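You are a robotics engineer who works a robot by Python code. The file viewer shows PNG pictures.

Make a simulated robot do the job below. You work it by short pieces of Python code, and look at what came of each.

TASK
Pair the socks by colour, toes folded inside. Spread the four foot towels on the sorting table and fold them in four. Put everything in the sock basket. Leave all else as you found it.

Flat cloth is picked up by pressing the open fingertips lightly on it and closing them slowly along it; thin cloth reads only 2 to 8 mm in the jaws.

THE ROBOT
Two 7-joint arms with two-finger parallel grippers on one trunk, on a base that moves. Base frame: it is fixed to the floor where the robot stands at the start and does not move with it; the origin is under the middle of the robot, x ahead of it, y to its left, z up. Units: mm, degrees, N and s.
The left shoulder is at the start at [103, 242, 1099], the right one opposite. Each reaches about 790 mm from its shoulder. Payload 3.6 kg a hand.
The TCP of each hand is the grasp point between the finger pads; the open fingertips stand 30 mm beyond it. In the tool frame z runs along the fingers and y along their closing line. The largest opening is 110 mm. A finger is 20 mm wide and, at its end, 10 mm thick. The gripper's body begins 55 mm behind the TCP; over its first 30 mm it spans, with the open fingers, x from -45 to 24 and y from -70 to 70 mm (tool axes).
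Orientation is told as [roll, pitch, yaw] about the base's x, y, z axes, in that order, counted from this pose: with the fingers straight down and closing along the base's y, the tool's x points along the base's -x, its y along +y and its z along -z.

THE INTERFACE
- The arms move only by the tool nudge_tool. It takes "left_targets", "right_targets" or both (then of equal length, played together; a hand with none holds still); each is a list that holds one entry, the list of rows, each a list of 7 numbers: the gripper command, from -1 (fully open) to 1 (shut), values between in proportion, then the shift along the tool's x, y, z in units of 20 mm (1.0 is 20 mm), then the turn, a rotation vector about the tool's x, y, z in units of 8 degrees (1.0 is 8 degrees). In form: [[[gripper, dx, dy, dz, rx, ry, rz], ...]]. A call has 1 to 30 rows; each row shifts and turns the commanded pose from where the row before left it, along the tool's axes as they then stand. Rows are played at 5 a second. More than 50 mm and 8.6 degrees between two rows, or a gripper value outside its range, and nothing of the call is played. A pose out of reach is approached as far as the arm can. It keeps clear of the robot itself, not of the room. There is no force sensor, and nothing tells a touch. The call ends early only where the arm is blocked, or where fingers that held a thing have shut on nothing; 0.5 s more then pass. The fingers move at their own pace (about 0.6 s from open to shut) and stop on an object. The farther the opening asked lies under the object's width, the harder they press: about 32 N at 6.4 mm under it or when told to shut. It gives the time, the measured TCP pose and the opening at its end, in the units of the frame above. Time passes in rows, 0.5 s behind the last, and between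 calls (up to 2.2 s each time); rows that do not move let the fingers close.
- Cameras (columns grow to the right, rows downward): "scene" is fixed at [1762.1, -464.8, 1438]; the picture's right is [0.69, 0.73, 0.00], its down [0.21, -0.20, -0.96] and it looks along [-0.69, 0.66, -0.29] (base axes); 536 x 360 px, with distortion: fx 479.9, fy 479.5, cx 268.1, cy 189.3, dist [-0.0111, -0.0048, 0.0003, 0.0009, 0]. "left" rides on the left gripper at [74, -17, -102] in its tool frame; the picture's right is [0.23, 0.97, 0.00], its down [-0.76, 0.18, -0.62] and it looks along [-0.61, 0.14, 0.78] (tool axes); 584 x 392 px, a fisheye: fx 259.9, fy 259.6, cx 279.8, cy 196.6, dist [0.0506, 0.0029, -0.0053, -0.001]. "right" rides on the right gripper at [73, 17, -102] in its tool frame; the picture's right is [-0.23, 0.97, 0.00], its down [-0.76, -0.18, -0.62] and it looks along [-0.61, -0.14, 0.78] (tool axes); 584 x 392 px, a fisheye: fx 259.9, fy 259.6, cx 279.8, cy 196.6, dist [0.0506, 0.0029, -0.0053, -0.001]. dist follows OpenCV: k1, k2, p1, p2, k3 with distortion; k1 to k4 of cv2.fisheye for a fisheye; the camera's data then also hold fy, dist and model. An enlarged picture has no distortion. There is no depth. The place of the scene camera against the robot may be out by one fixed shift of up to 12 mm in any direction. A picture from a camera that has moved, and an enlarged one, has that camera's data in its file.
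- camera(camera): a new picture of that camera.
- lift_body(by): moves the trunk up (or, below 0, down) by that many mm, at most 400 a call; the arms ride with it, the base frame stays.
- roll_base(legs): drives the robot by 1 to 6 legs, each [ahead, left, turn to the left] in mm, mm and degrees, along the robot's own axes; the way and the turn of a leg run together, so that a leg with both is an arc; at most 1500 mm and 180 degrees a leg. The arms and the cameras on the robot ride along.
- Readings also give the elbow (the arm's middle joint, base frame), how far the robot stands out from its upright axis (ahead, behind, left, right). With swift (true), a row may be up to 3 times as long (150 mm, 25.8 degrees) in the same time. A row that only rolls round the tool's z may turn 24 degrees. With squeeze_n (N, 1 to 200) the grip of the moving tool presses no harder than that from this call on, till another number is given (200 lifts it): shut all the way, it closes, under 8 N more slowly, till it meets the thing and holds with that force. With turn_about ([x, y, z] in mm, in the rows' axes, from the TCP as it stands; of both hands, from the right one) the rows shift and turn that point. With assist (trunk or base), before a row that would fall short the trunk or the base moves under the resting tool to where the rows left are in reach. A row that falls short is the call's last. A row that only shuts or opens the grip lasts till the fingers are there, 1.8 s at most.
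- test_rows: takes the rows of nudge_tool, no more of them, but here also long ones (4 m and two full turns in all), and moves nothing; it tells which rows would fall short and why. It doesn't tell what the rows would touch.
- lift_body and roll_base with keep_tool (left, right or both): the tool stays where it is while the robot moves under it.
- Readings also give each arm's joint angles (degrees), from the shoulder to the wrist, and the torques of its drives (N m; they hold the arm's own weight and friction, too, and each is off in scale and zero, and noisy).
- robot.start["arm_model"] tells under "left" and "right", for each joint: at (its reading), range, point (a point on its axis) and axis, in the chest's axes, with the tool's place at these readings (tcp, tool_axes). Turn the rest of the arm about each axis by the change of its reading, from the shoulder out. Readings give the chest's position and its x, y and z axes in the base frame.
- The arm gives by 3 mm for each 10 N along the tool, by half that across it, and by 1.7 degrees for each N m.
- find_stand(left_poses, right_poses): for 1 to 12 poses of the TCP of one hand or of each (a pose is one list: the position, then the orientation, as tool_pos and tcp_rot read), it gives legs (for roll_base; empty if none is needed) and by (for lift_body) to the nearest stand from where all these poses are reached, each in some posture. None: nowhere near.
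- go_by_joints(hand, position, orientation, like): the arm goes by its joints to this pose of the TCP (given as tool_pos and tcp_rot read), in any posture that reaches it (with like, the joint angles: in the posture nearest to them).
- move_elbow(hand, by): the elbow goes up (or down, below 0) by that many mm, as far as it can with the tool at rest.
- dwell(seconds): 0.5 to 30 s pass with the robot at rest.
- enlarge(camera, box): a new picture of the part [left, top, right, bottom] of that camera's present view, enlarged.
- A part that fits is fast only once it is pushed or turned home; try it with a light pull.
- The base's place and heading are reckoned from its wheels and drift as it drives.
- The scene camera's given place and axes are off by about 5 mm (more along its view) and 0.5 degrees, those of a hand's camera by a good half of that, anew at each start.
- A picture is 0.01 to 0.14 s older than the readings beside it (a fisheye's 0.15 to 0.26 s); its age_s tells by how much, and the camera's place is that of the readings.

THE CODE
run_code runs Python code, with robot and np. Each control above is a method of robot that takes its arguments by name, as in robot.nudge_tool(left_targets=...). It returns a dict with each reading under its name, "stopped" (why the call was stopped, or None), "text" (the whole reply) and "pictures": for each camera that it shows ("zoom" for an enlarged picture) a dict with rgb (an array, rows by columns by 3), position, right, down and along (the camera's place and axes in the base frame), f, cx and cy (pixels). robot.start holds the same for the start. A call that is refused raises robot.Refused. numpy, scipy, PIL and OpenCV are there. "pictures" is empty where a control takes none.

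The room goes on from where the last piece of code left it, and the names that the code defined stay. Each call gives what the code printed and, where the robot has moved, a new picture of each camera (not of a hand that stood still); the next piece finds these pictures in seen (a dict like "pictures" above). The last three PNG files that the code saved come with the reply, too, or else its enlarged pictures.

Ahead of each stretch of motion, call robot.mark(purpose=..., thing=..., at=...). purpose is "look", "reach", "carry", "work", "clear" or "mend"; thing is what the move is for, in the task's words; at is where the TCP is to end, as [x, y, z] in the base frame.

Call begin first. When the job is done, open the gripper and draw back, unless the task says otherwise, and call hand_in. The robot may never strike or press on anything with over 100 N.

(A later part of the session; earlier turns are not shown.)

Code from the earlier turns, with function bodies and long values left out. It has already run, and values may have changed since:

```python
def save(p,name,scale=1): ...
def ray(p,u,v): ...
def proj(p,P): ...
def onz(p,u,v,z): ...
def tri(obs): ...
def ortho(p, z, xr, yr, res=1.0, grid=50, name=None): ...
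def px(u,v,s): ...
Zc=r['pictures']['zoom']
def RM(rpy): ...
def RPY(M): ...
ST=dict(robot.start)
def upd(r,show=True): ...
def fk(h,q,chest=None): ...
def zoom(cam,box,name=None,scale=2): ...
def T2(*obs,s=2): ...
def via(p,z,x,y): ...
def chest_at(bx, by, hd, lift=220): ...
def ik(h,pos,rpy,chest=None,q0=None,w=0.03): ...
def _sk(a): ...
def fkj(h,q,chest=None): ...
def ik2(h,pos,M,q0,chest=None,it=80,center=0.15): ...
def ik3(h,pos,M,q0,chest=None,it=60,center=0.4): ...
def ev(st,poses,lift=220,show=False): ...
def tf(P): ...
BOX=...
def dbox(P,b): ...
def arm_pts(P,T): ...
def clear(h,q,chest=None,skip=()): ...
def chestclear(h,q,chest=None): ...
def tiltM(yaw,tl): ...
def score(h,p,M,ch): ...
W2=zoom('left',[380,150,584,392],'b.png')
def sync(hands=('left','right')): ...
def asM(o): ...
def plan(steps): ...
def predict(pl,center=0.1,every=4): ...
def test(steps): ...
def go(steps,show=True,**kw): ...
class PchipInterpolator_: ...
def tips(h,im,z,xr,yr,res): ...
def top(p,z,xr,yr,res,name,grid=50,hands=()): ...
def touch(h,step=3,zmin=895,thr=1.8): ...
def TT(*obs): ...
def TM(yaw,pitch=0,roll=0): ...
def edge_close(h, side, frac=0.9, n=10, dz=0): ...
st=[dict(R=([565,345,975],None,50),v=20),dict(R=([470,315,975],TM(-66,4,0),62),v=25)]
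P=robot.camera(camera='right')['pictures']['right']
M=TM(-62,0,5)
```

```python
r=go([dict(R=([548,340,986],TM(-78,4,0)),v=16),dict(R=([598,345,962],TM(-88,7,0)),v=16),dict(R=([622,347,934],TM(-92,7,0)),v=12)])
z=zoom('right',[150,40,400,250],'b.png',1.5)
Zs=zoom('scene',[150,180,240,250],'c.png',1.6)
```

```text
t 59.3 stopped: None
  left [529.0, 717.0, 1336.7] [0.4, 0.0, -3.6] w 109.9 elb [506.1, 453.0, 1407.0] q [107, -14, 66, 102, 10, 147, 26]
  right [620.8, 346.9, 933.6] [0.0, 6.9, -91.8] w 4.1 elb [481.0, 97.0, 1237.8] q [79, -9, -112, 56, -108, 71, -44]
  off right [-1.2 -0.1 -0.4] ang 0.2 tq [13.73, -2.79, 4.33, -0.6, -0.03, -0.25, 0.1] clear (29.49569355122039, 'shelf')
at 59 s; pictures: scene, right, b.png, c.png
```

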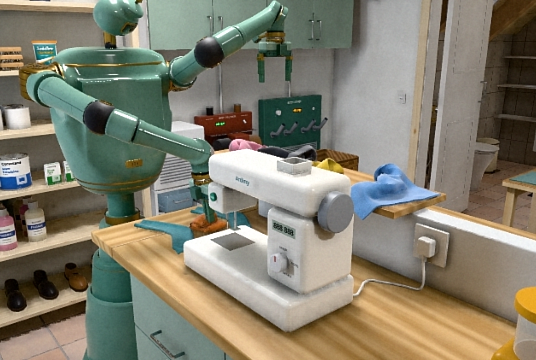

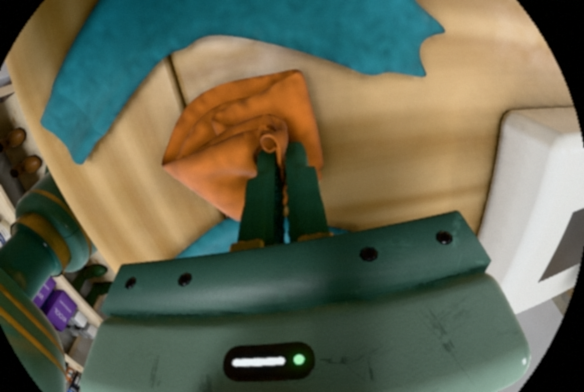

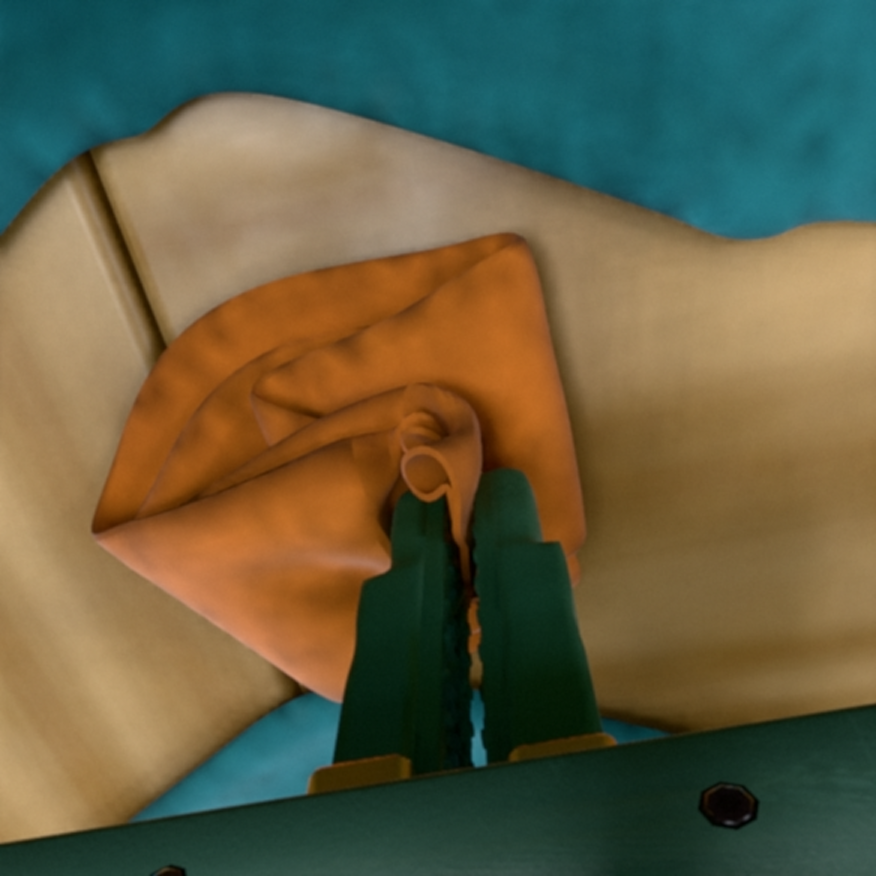

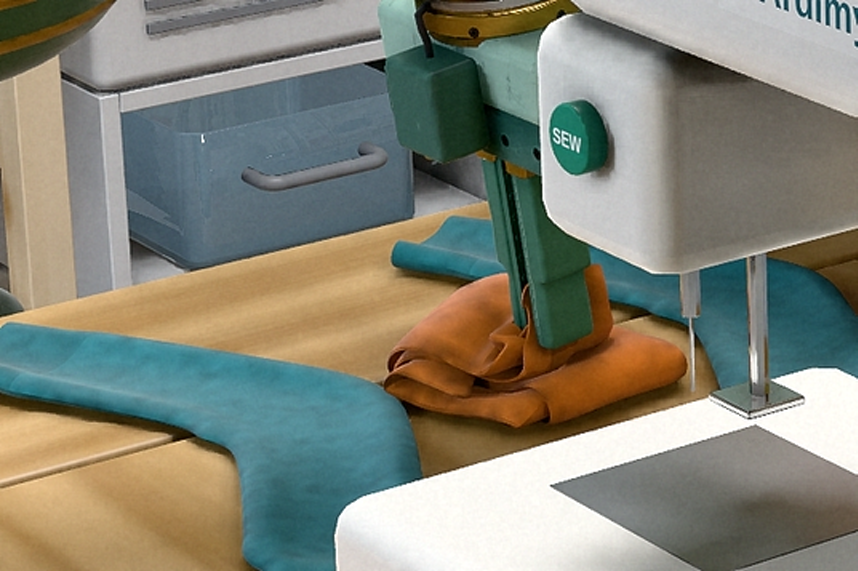

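```python
r=go([dict(R=([630,352,928],),n=2),dict(R=(None,None,26),n=3)],show=False)
robot.mark(purpose='clear',thing='orange socks',at=[500,120,1120])
r=go([dict(R=([625,345,975],None,40),v=20),dict(R=([520,130,1130],TM(-30,0,0),74))])
Wr=zoom('right',[200,10,560,280])
top(Wr,890,(400,760),(170,520),0.4,'a.png',20)
print('pink',[onz(W2,*px(u,v,2),1078).round() for u,v in [(572,313),(574,400),(540,515),(395,468)]])
print('blue',[onz(Zc,*px(u,v,2),1076).round() for u,v in [(880,370),(345,465)]],onz(Zc,*px(222,588,2),1035).round())
print('basket',[onz(W2,*px(u,v,2),1005).round() for u,v in [(608,338),(858,415),(775,540),(572,495)]])
Zs=zoom('scene',[150,180,240,250],'c.png',1.6)
top(W2,1005,(380,800),(650,1130),0.5,'b.png',50);
```

```text
t 63.3 stopped: None
  left [528.8, 717.1, 1336.7] [0.3, 0.0, -3.6] w 109.9 elb [506.1, 453.0, 1407.0] q [107, -14, 66, 102, 10, 147, 26]
  right [519.8, 130.4, 1129.3] [-0.1, -0.1, -29.9] w 74.1 elb [433.1, -127.8, 1416.0] q [116, 34, -116, 121, -103, 82, -96]
  off right [-0.2  0.4 -0.7] ang 0.2 tq [11.25, 0.18, 5.31, -1.46, -0.01, 0.01, 0.01] clear (219.76367211441095, 'head')
pink [array([ 417.,  688., 1078.]), array([ 484.,  700., 1078.]), array([ 625.,  672., 1078.]), array([ 591.,  488., 1078.])]
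blue [array([1234.,  626., 1076.]), array([1175.,  438., 1076.])] [1145.  426. 1035.]
basket [array([ 423.,  730., 1005.]), array([ 443., 1085., 1005.]), array([ 639., 1088., 1005.]), array([ 617.,  714., 1005.])]
at 63 s; pictures: scene, right, a.png, c.png, b.png
```

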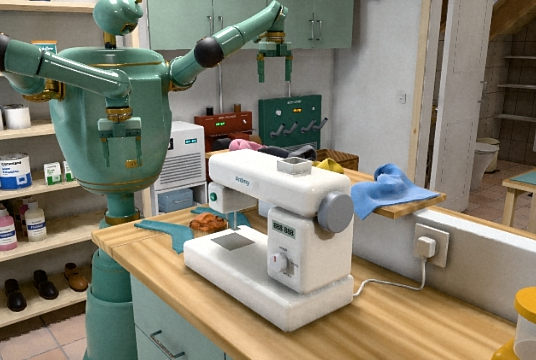

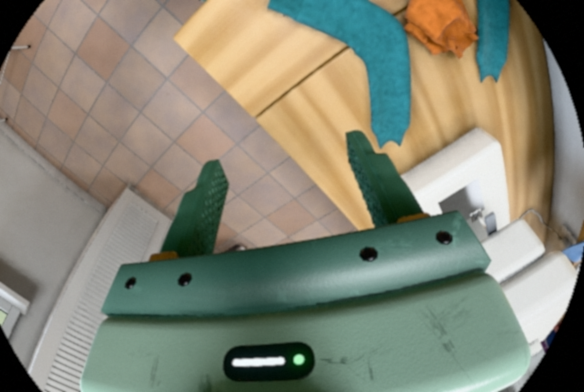

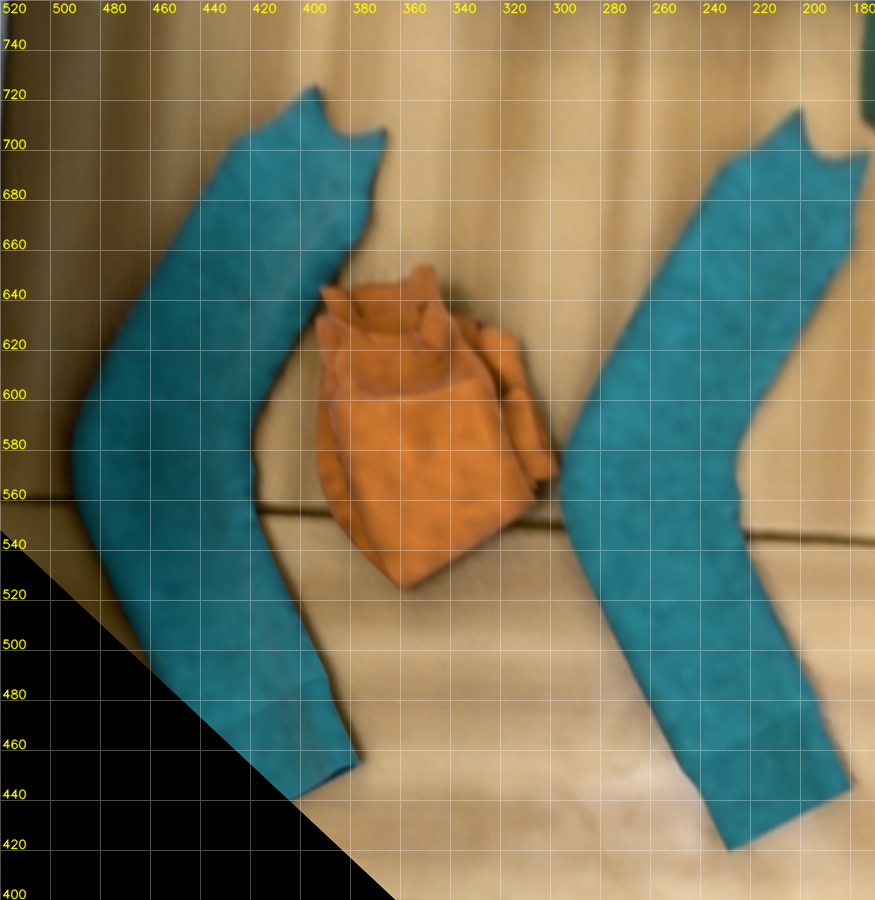

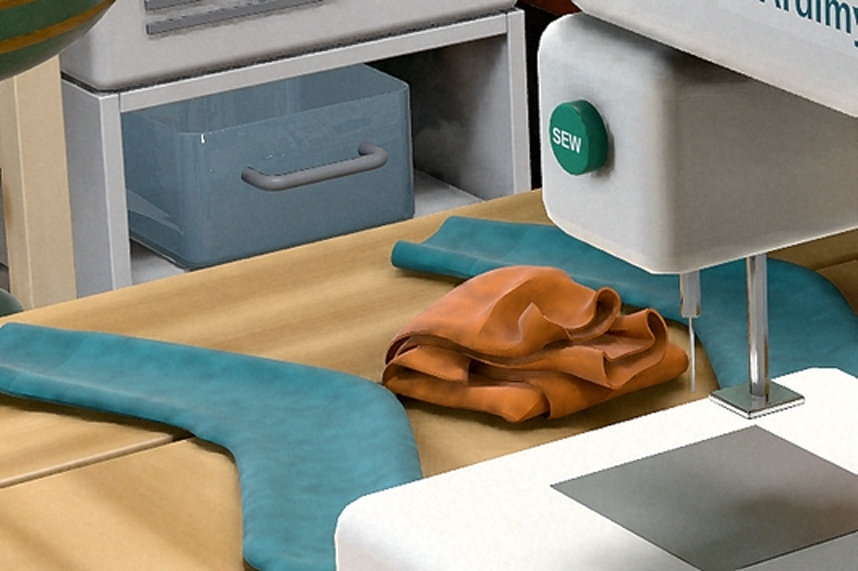

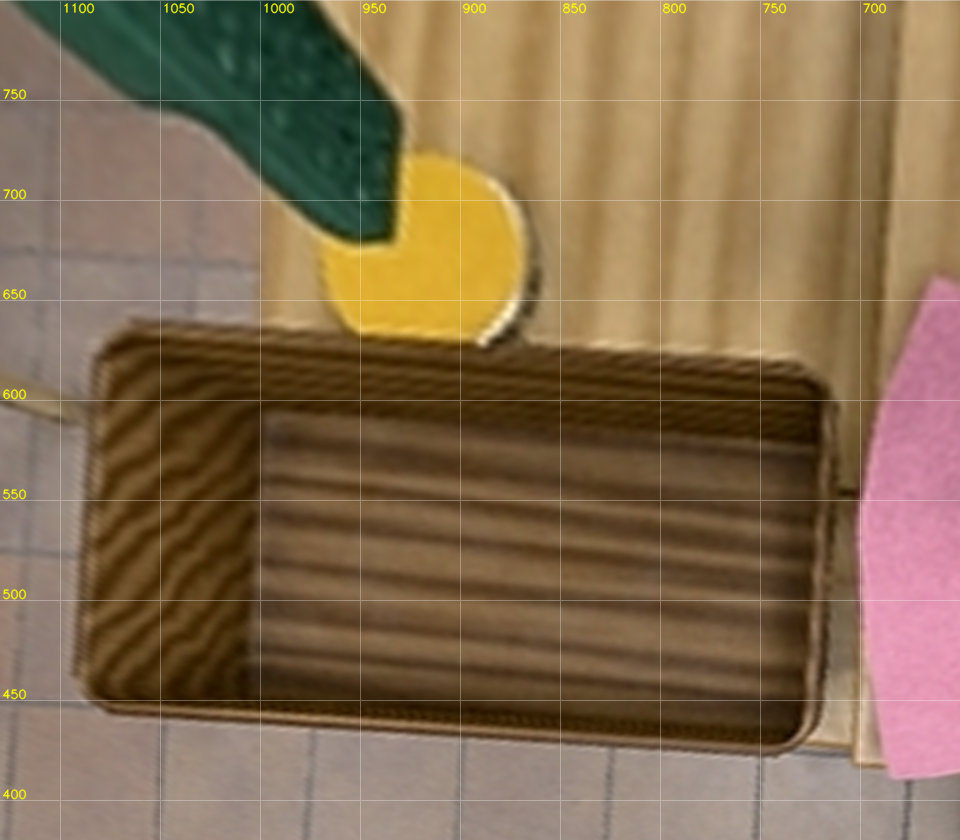

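```python
BOX['shelf']=([0,420,1055],[830,645,1077])
c=np.array([461,417.])
st=[dict(R=([470,335,1000],TM(15,-10,0),74)),dict(R=([c[0]-2,c[1]-8,935],TM(25,-12,0),74),v=22)]
test(st)
test(st+[dict(R=([c[0],c[1],908],)),dict(R=([480,385,945],),v=20),dict(R=([520,320,1060],)),dict(R=([600,250,1190],TM(22,-22,0))),dict(R=([660,232,1170],))])
```

```text
right rows 13 clear (16, 'shelf', 13) chest 20 margin 5 err 0.0 end q [  84  -18 -121   88 -133   72 -111] elb [ 473.  143. 1260.]
every row is in reach
right rows 31 clear (15, 'shelf', 12) chest 19 margin 3 err 0.0 end q [ 109   19 -105   97 -116   77 -147] elb [ 475.  -54. 1395.]
every row is in reach
at 63 s; pictures: scene
```

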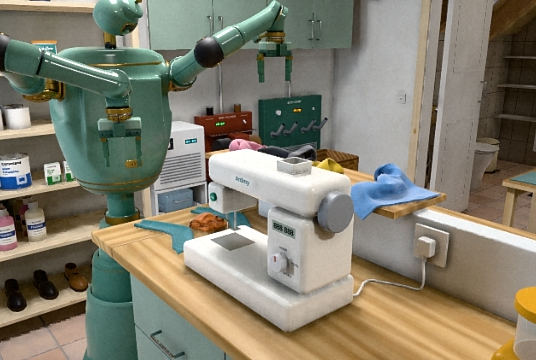

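```python
robot.mark(purpose='reach',thing='teal sock',at=[461,417,908])
st=[dict(R=([480,330,975],TM(15,-10,0),74)),dict(R=([c[0]-1,c[1]-6,928],TM(25,-12,0),74),v=20)]
test(st)
r=go(st)
P=robot.camera(camera='right')['pictures']['right']
top(P,881,(390,560),(330,520),0.25,'a.png',20,('right',))
Zs=zoom('scene',[130,120,260,250],'c.png',1.6)
Zl=zoom('left',[20,0,160,150],'b.png',1.5)
```

```text
right rows 14 clear (19, 'shelf', 14) chest 27 margin 5 err 0.0 end q [  82  -18 -121   87 -134   72 -112] elb [ 471.  144. 1251.]
every row is in reach
t 66.6 stopped: None
  left [529.0, 716.8, 1336.8] [0.4, 0.0, -3.6] w 109.9 elb [506.1, 453.0, 1407.0] q [107, -14, 66, 102, 10, 147, 26]
  right [459.3, 411.0, 927.3] [-0.1, -11.7, 25.2] w 74.1 elb [470.9, 144.0, 1250.9] q [82, -19, -121, 86, -134, 73, -112]
  off right [-0.7  0.  -0.7] ang 0.4 tq [9.63, -3.34, 5.55, 0.41, -0.16, -0.23, 0.07] clear (19.298653844968477, 'shelf')
at 67 s; pictures: scene, right, a.png, c.png, b.png
```

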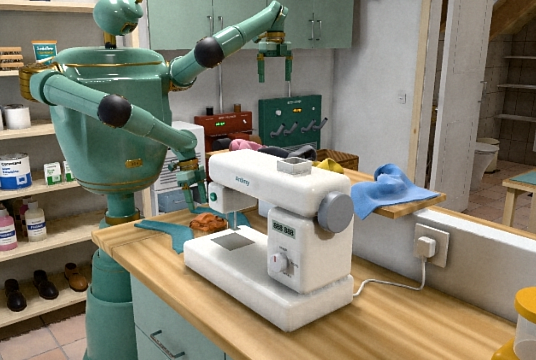

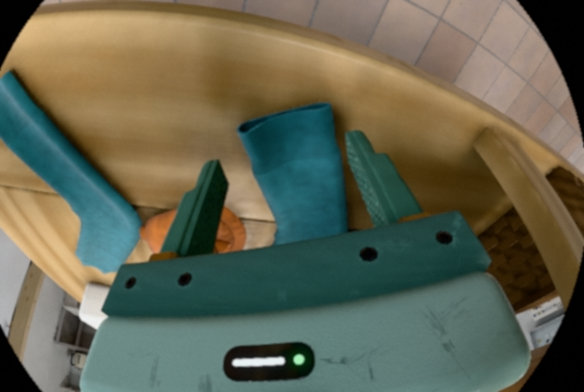

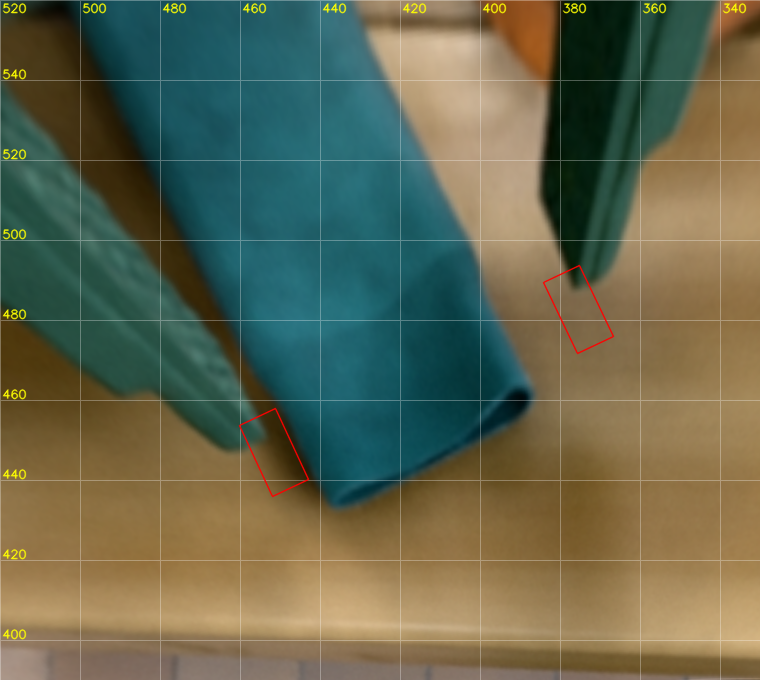

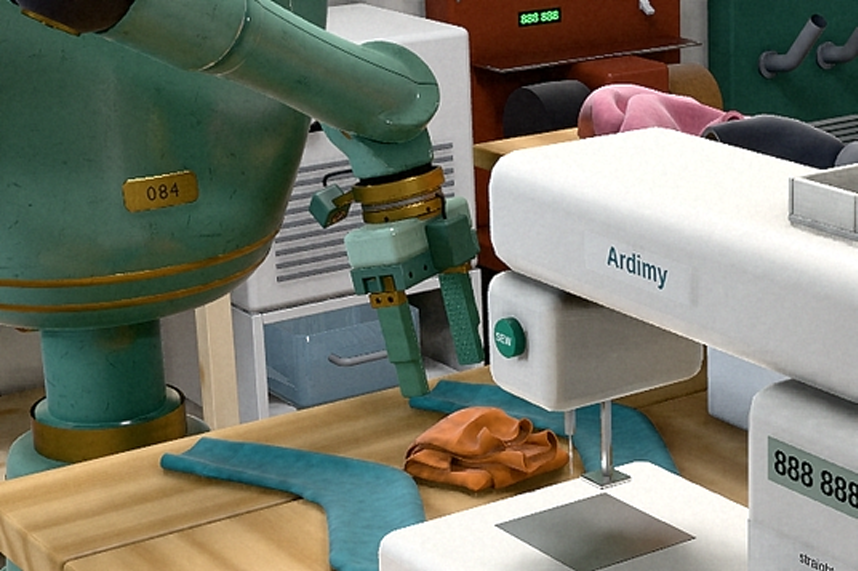

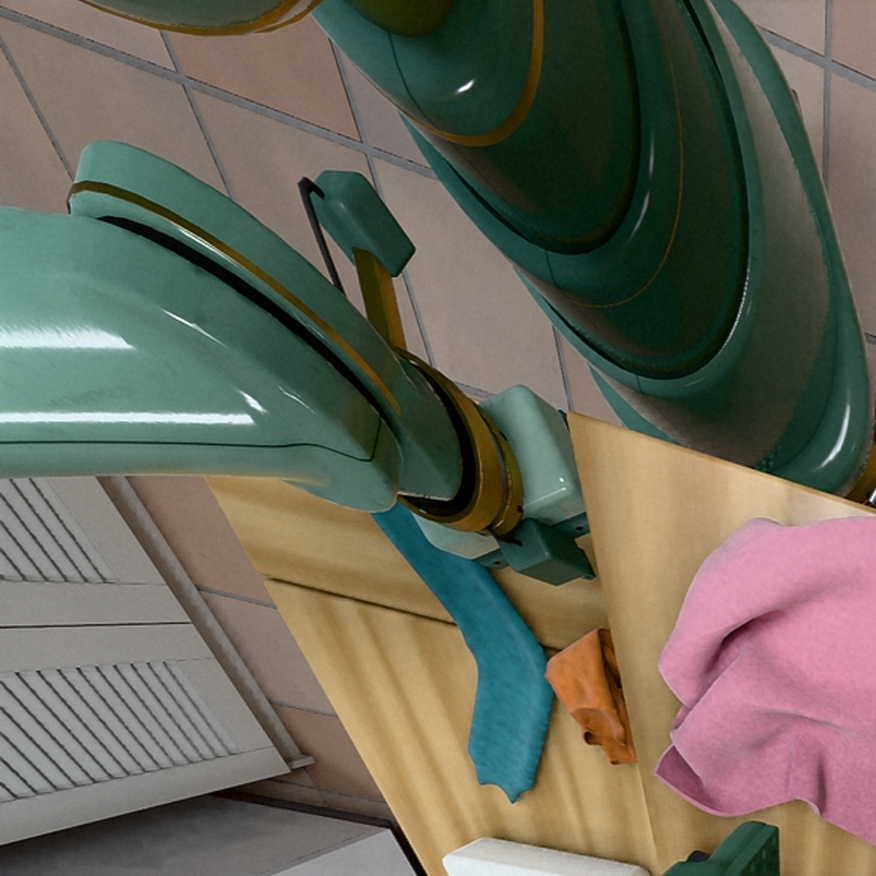

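```python
r=go([dict(R=([459,417.5,908],),n=3)])
r=go([dict(R=(None,None,0),n=8)])
assert 2<ST['right_width']<12
robot.mark(purpose='carry',thing='teal sock',at=[450,217,916])
st=[dict(R=([478,392,940],TM(18,-12,0)),v=18),dict(R=([530,380,1040],TM(12,-14,0)),v=26),dict(R=([610,365,1195],TM(14,-24,0)),v=28),dict(R=([675,235,1190],TM(24,-28,0)),v=22)]
test(st)
r=go(st)
Zs=zoom('scene',[130,120,260,260],'a.png',1.6)
Zl=zoom('left',[20,40,170,200],'b.png',1.5)
Zr=zoom('right',[130,0,430,260],'c.png',1.5)
```

```text
t 67.4 stopped: None
  left [528.8, 717.1, 1336.8] [0.4, 0.0, -3.6] w 109.9 elb [506.1, 453.0, 1407.0] q [107, -14, 66, 102, 10, 147, 26]
  right [457.3, 417.5, 908.1] [-0.1, -11.6, 25.1] w 74.1 elb [463.1, 149.2, 1231.2] q [78, -19, -121, 82, -136, 73, -114]
  off right [-1.7  0.   0.1] ang 0.4 tq [9.39, -3.65, 4.72, 0.29, -0.43, -0.25, 0.04] clear (30.01345791603711, 'shelf')
t 75.4 stopped: None
  left [528.8, 717.0, 1336.7] [0.4, 0.0, -3.6] w 109.9 elb [506.1, 453.0, 1407.0] q [107, -14, 66, 102, 10, 147, 26]
  right [457.7, 417.1, 908.0] [-0.1, -11.7, 25.2] w 5.3 elb [464.0, 149.0, 1231.1] q [78, -19, -121, 82, -136, 73, -114]
  off right [-1.3 -0.4  0. ] ang 0.4 tq [9.97, -3.85, 4.88, 0.71, -0.23, -0.15, 0.12] clear (29.680867492793396, 'shelf')
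right rows 22 clear (19, 'shelf', 4) chest 34 margin 4 err 0.0 end q [ 108   21 -102   97 -121   76 -147] elb [ 473.  -63. 1391.]
every row is in reach
t 80.4 stopped: None
  left [528.9, 717.1, 1336.7] [0.4, 0.0, -3.6] w 109.9 elb [506.1, 453.0, 1407.0] q [107, -14, 66, 102, 10, 147, 26]
  right [675.0, 235.6, 1189.7] [-0.1, -27.7, 24.0] w 5.3 elb [472.9, -60.2, 1398.0] q [109, 20, -103, 97, -119, 74, -147]
  off right [-0.   0.6 -0.3] ang 0.3 tq [13.4, -0.08, 6.22, -2.24, -0.45, -0.38, 0.11] clear (130.51430149904425, 'head')
at 82 s; pictures: scene, right, a.png, b.png, c.png
```

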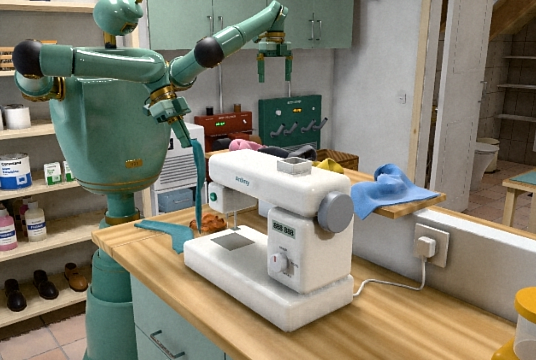

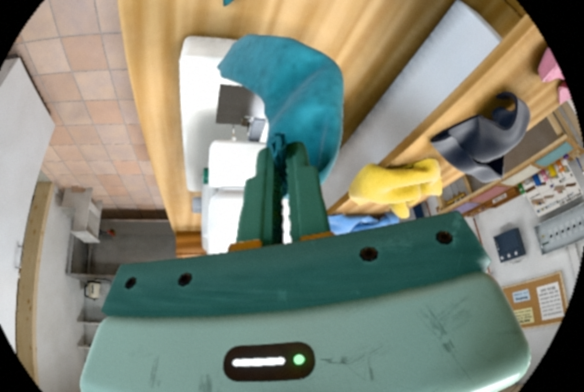

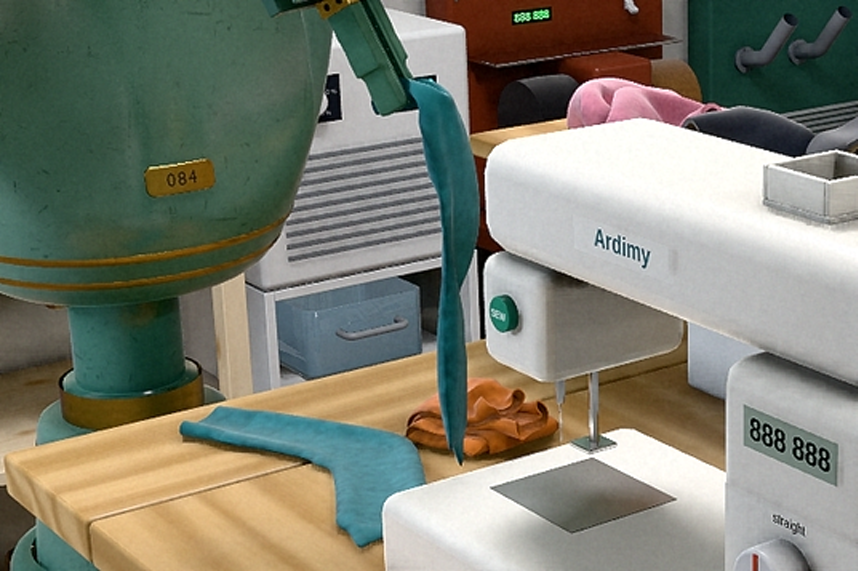

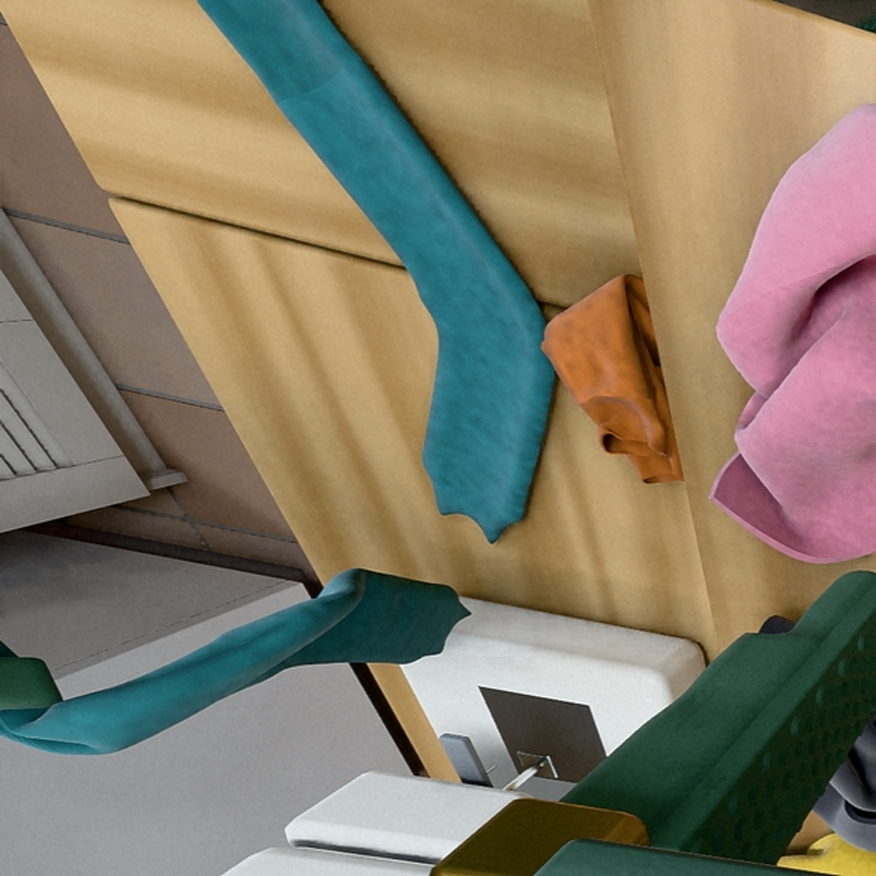

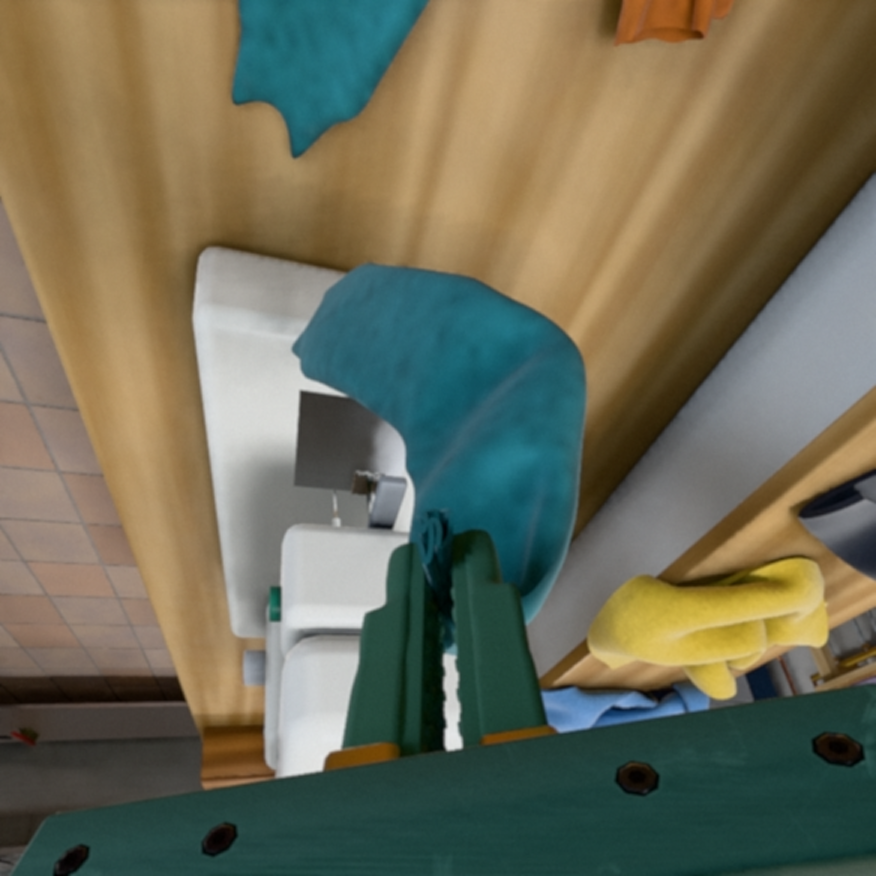

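```python
print('main',TT((Zl,471,613,1.5),(Zs,461,465,1.6)),TT((Zl,471,613,1.5),(Zr,360,265,1.5)))
print('inner tip',TT((Zl,442,652,1.5),(Zr,293,349,1.5)))
print('outer',TT((Zl,455,588,1.5),(Zr,400,266,1.5)))
print('heel',TT((Zl,350,572,1.5),(Zr,580,365,1.5)))
print('t1 tip',onz(Zr,*px(295,157,1.5),880).round(),onz(Zl,*px(492,543,1.5),880).round())
YZ=zoom('right',[330,130,460,240],'a.png',1.5);GZ=zoom('right',[420,70,550,200],'b.png',1.5)
```

```text
main (array([764.9, 224.5, 945.2]), [9.3, 9.3]) (array([741.5, 234.5, 960.8]), [8.0, 8.0])
inner tip (array([782.2, 201.3, 965.3]), [2.7, 2.7])
outer (array([718.7, 249.8, 981.9]), [1.0, 1.0])
heel (array([ 669.8,  296.3, 1084.7]), [9.1, 9.1])
t1 tip [730. 203. 880.] [734. 195. 880.]
at 83 s; pictures: a.png, b.png
```

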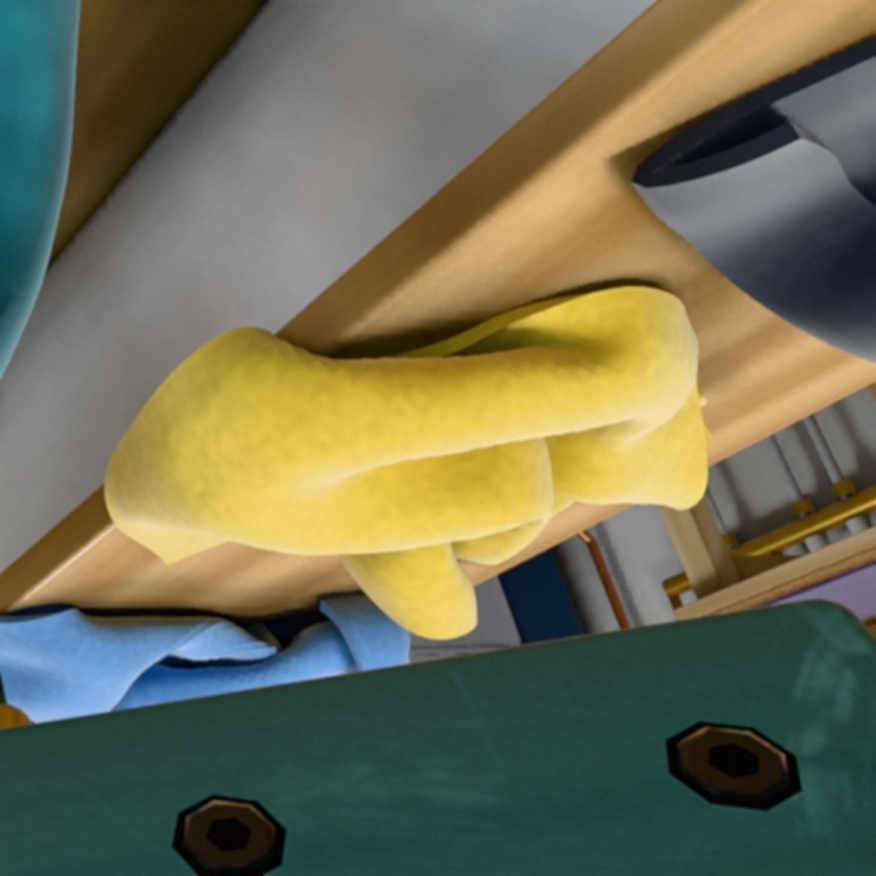

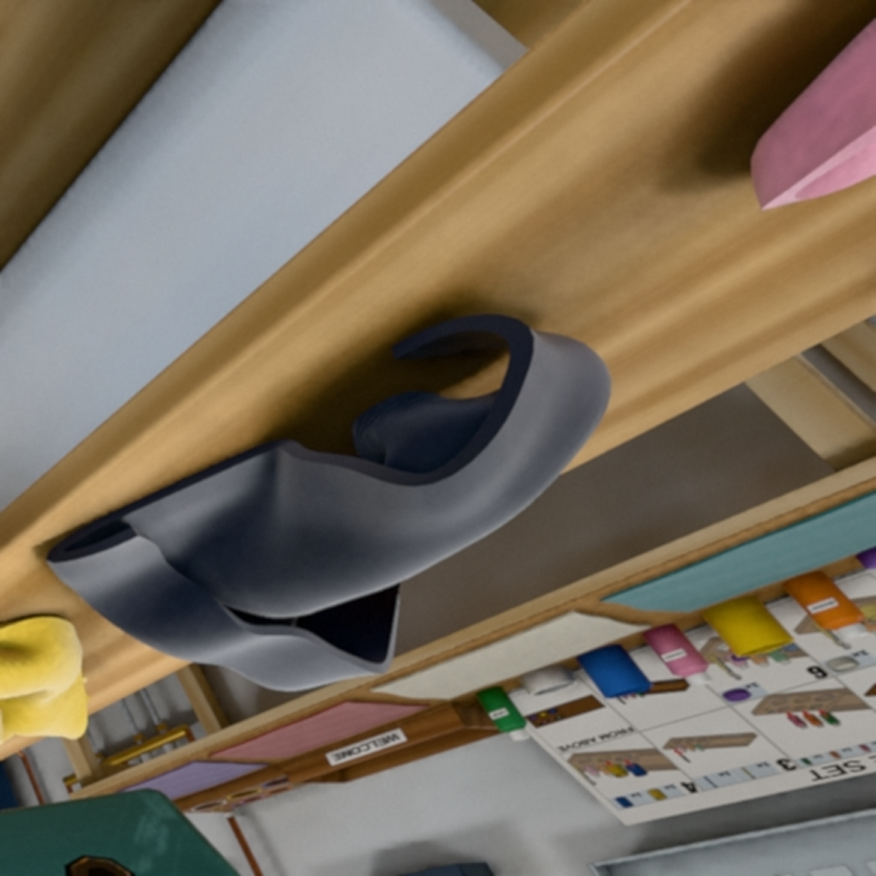

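```python
Zs=zoom('scene',[150,120,260,260],'a.png',1.6)
Zl=zoom('left',[20,40,170,200],'b.png',1.5)
Zr=zoom('right',[130,0,430,260],'c.png',1.5)
```

```text
at 83 s; pictures: a.png, b.png, c.png
```

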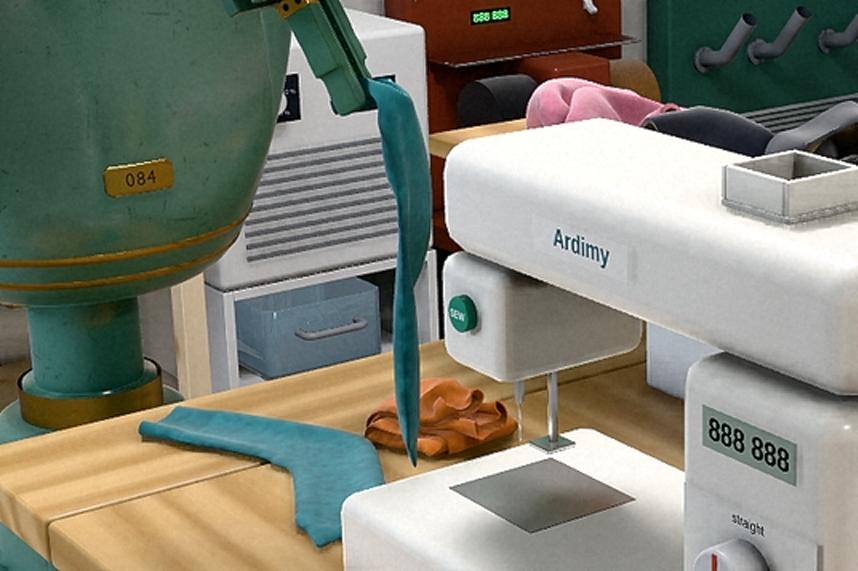

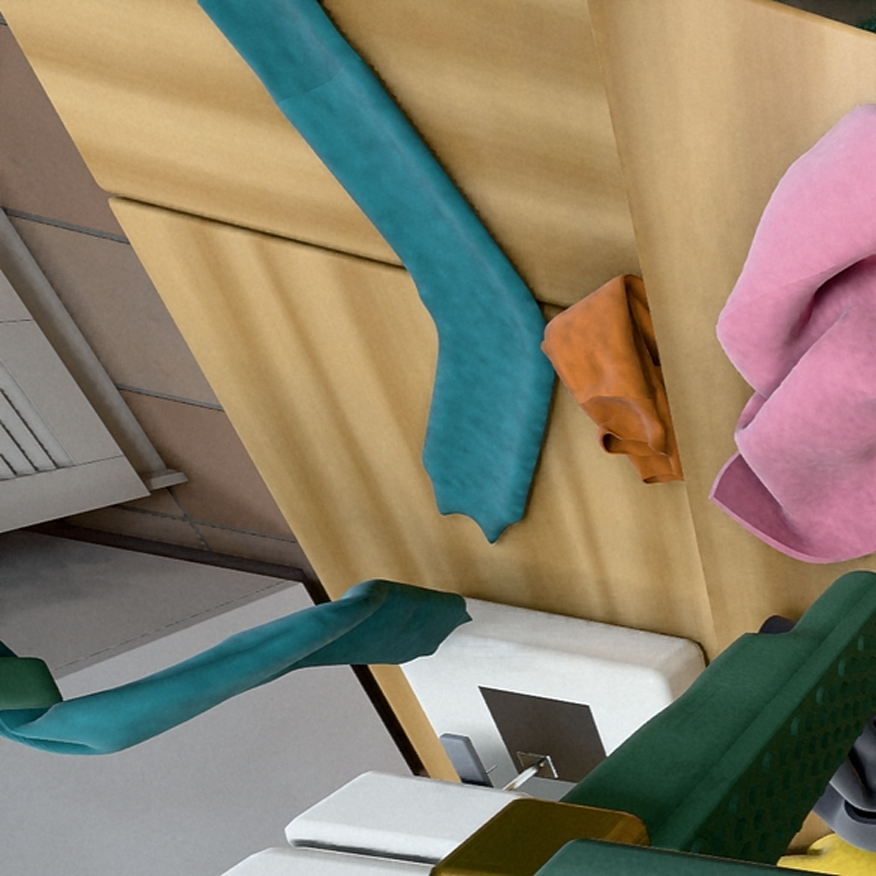

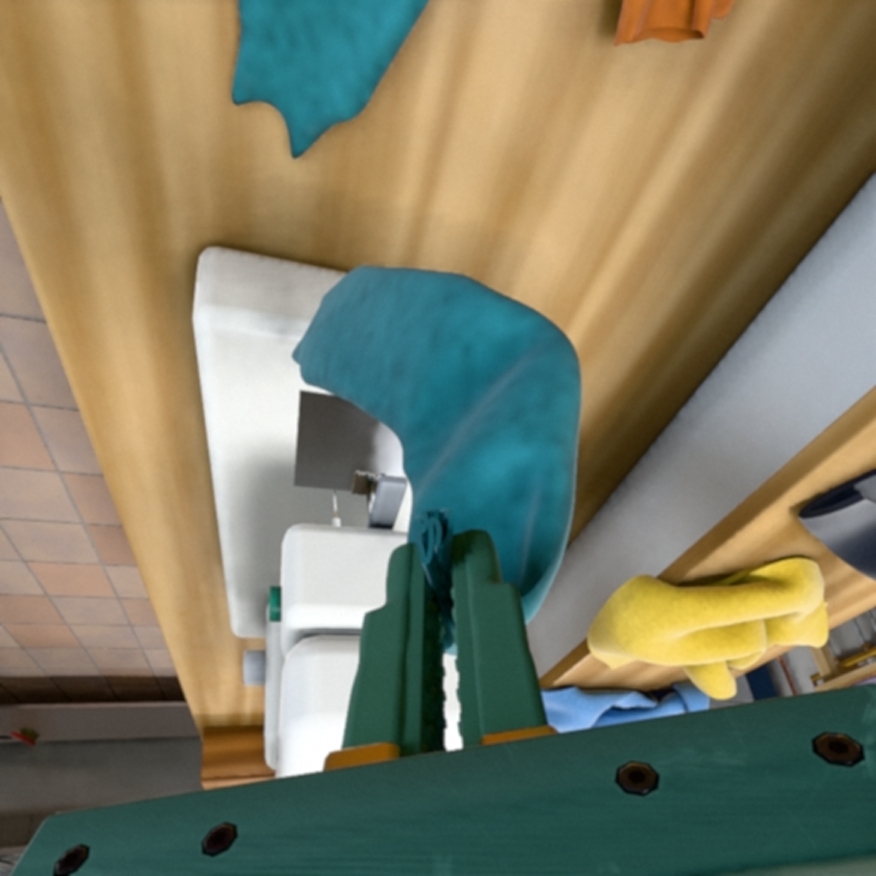

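```python
st=[dict(R=([678,265,1150],TM(-14,-28,0)),v=12,va=5)]
test(st)
r=go(st)
Zs=zoom('scene',[150,120,260,260],'a.png',1.6)
Zl=zoom('left',[20,40,170,200],'b.png',1.5)
Zr=zoom('right',[130,0,430,260],'c.png',1.5)
```

```text
right rows 8 clear (123, 'head', 8) chest 122 margin 25 err 0.0 end q [ 108    4 -109   87 -129   89 -110] elb [ 490.   25. 1391.]
every row is in reach
t 85.2 stopped: None
  left [528.9, 716.6, 1336.9] [0.4, 0.0, -3.6] w 109.9 elb [506.1, 453.0, 1407.0] q [107, -14, 66, 102, 10, 147, 26]
  right [677.2, 265.5, 1149.7] [-0.1, -27.8, -13.9] w 5.3 elb [491.0, 24.1, 1386.9] q [107, 4, -108, 87, -130, 91, -111]
  off right [-0.8  0.5 -0.3] ang 0.2 tq [14.4, 0.92, 5.47, -2.15, -0.4, -0.07, 0.15] clear (123.5814705693131, 'head')
at 86 s; pictures: scene, right, a.png, b.png, c.png
```

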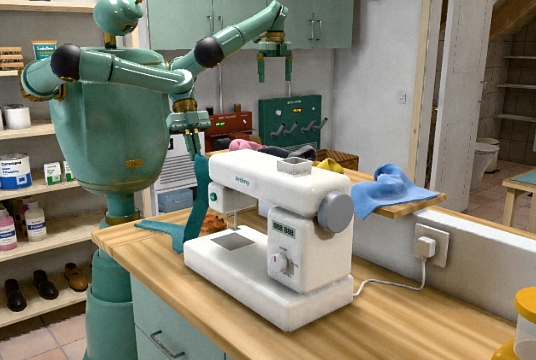

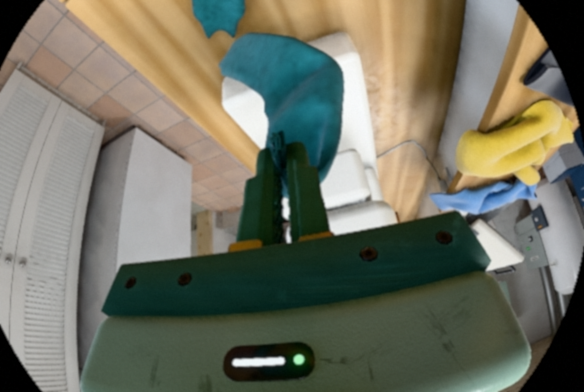

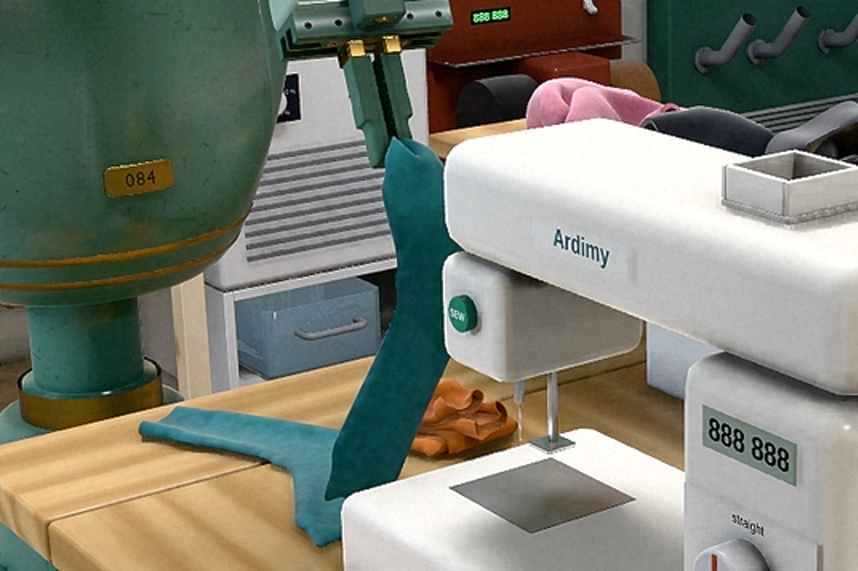

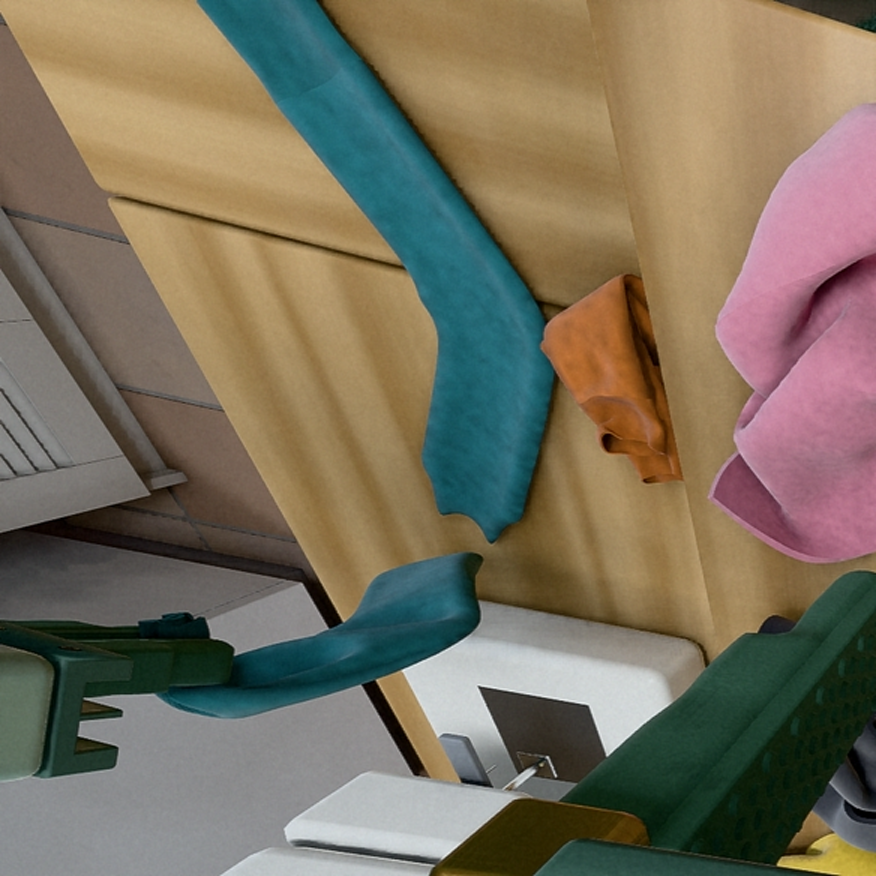

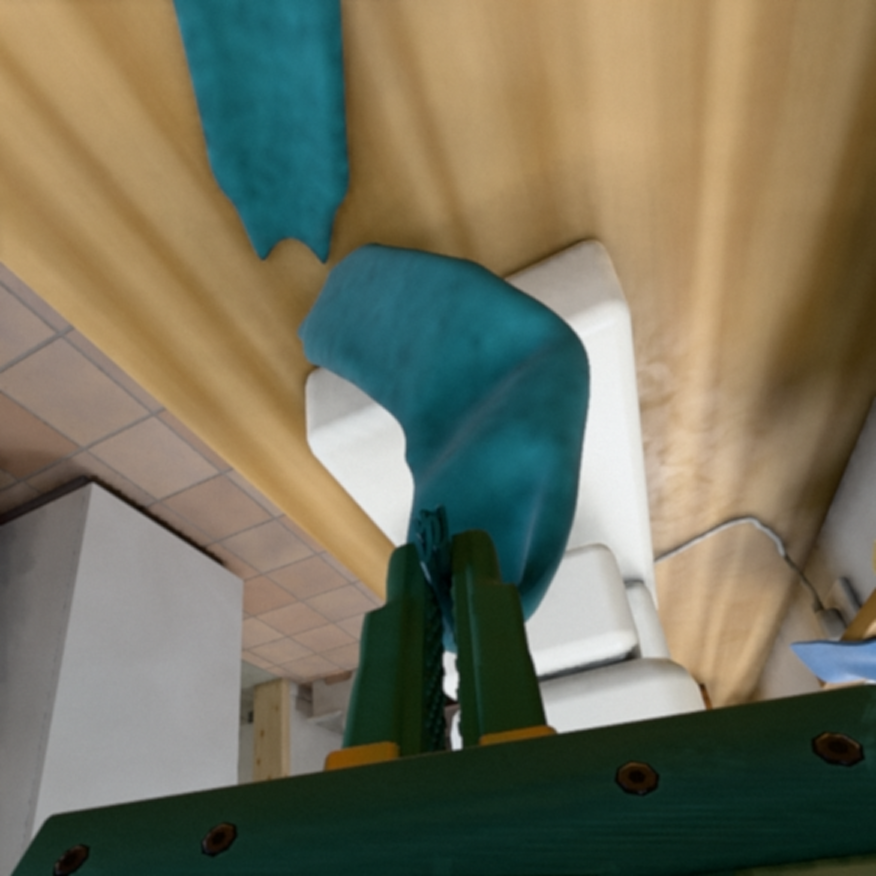

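```python
tip=TT((Zr,300,333,1.5),(Zs,326,499,1.6));print('inner tip',tip, 'target inner',onz(Zr,*px(263,260,1.5),880).round())
dy=float(np.clip(onz(Zr,*px(263,260,1.5),880)[1]-tip[0][1],-15,20))+6;print(dy)
st=[dict(R=([684,265+dy,1132],),n=2),dict(R=([668,263+dy,1108],TM(-12,-26,0)),v=15),dict(R=([565,241+dy*.6,1022],TM(5,-18,0)),v=20),dict(R=([466,221,937],TM(25,-12,0)),v=20)]
test(st)
r=go(st)
Zs=zoom('scene',[110,170,260,280],'a.png',1.6)
Zl=zoom('left',[20,0,160,150],'b.png',1.5)
Zr=zoom('right',[130,30,430,280],'c.png',1.5)
```

```text
inner tip (array([734.8, 181.2, 921.6]), [0.8, 0.8]) target inner [715. 173. 880.]
-2.527234079462346
right rows 18 clear (109, 'table', 18) chest 39 margin 15 err 0.0 end q [  87   15 -126  119 -149   71 -109] elb [ 486.  -37. 1272.]
every row is in reach
t 92.8 stopped: None
  left [528.9, 716.9, 1336.8] [0.4, 0.0, -3.6] w 109.9 elb [506.1, 453.0, 1407.0] q [107, -14, 66, 102, 10, 147, 26]
  right [465.1, 221.3, 936.7] [-0.3, -11.9, 25.0] w 4.8 elb [486.0, -35.7, 1272.1] q [87, 15, -126, 119, -149, 72, -109]
  off right [-0.9  0.3 -0.3] ang 0.3 tq [10.93, -0.95, 4.82, 1.72, -0.22, -0.17, 0.03] clear (109.45536973614617, 'table')
at 93 s; pictures: scene, right, a.png, b.png, c.png
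```

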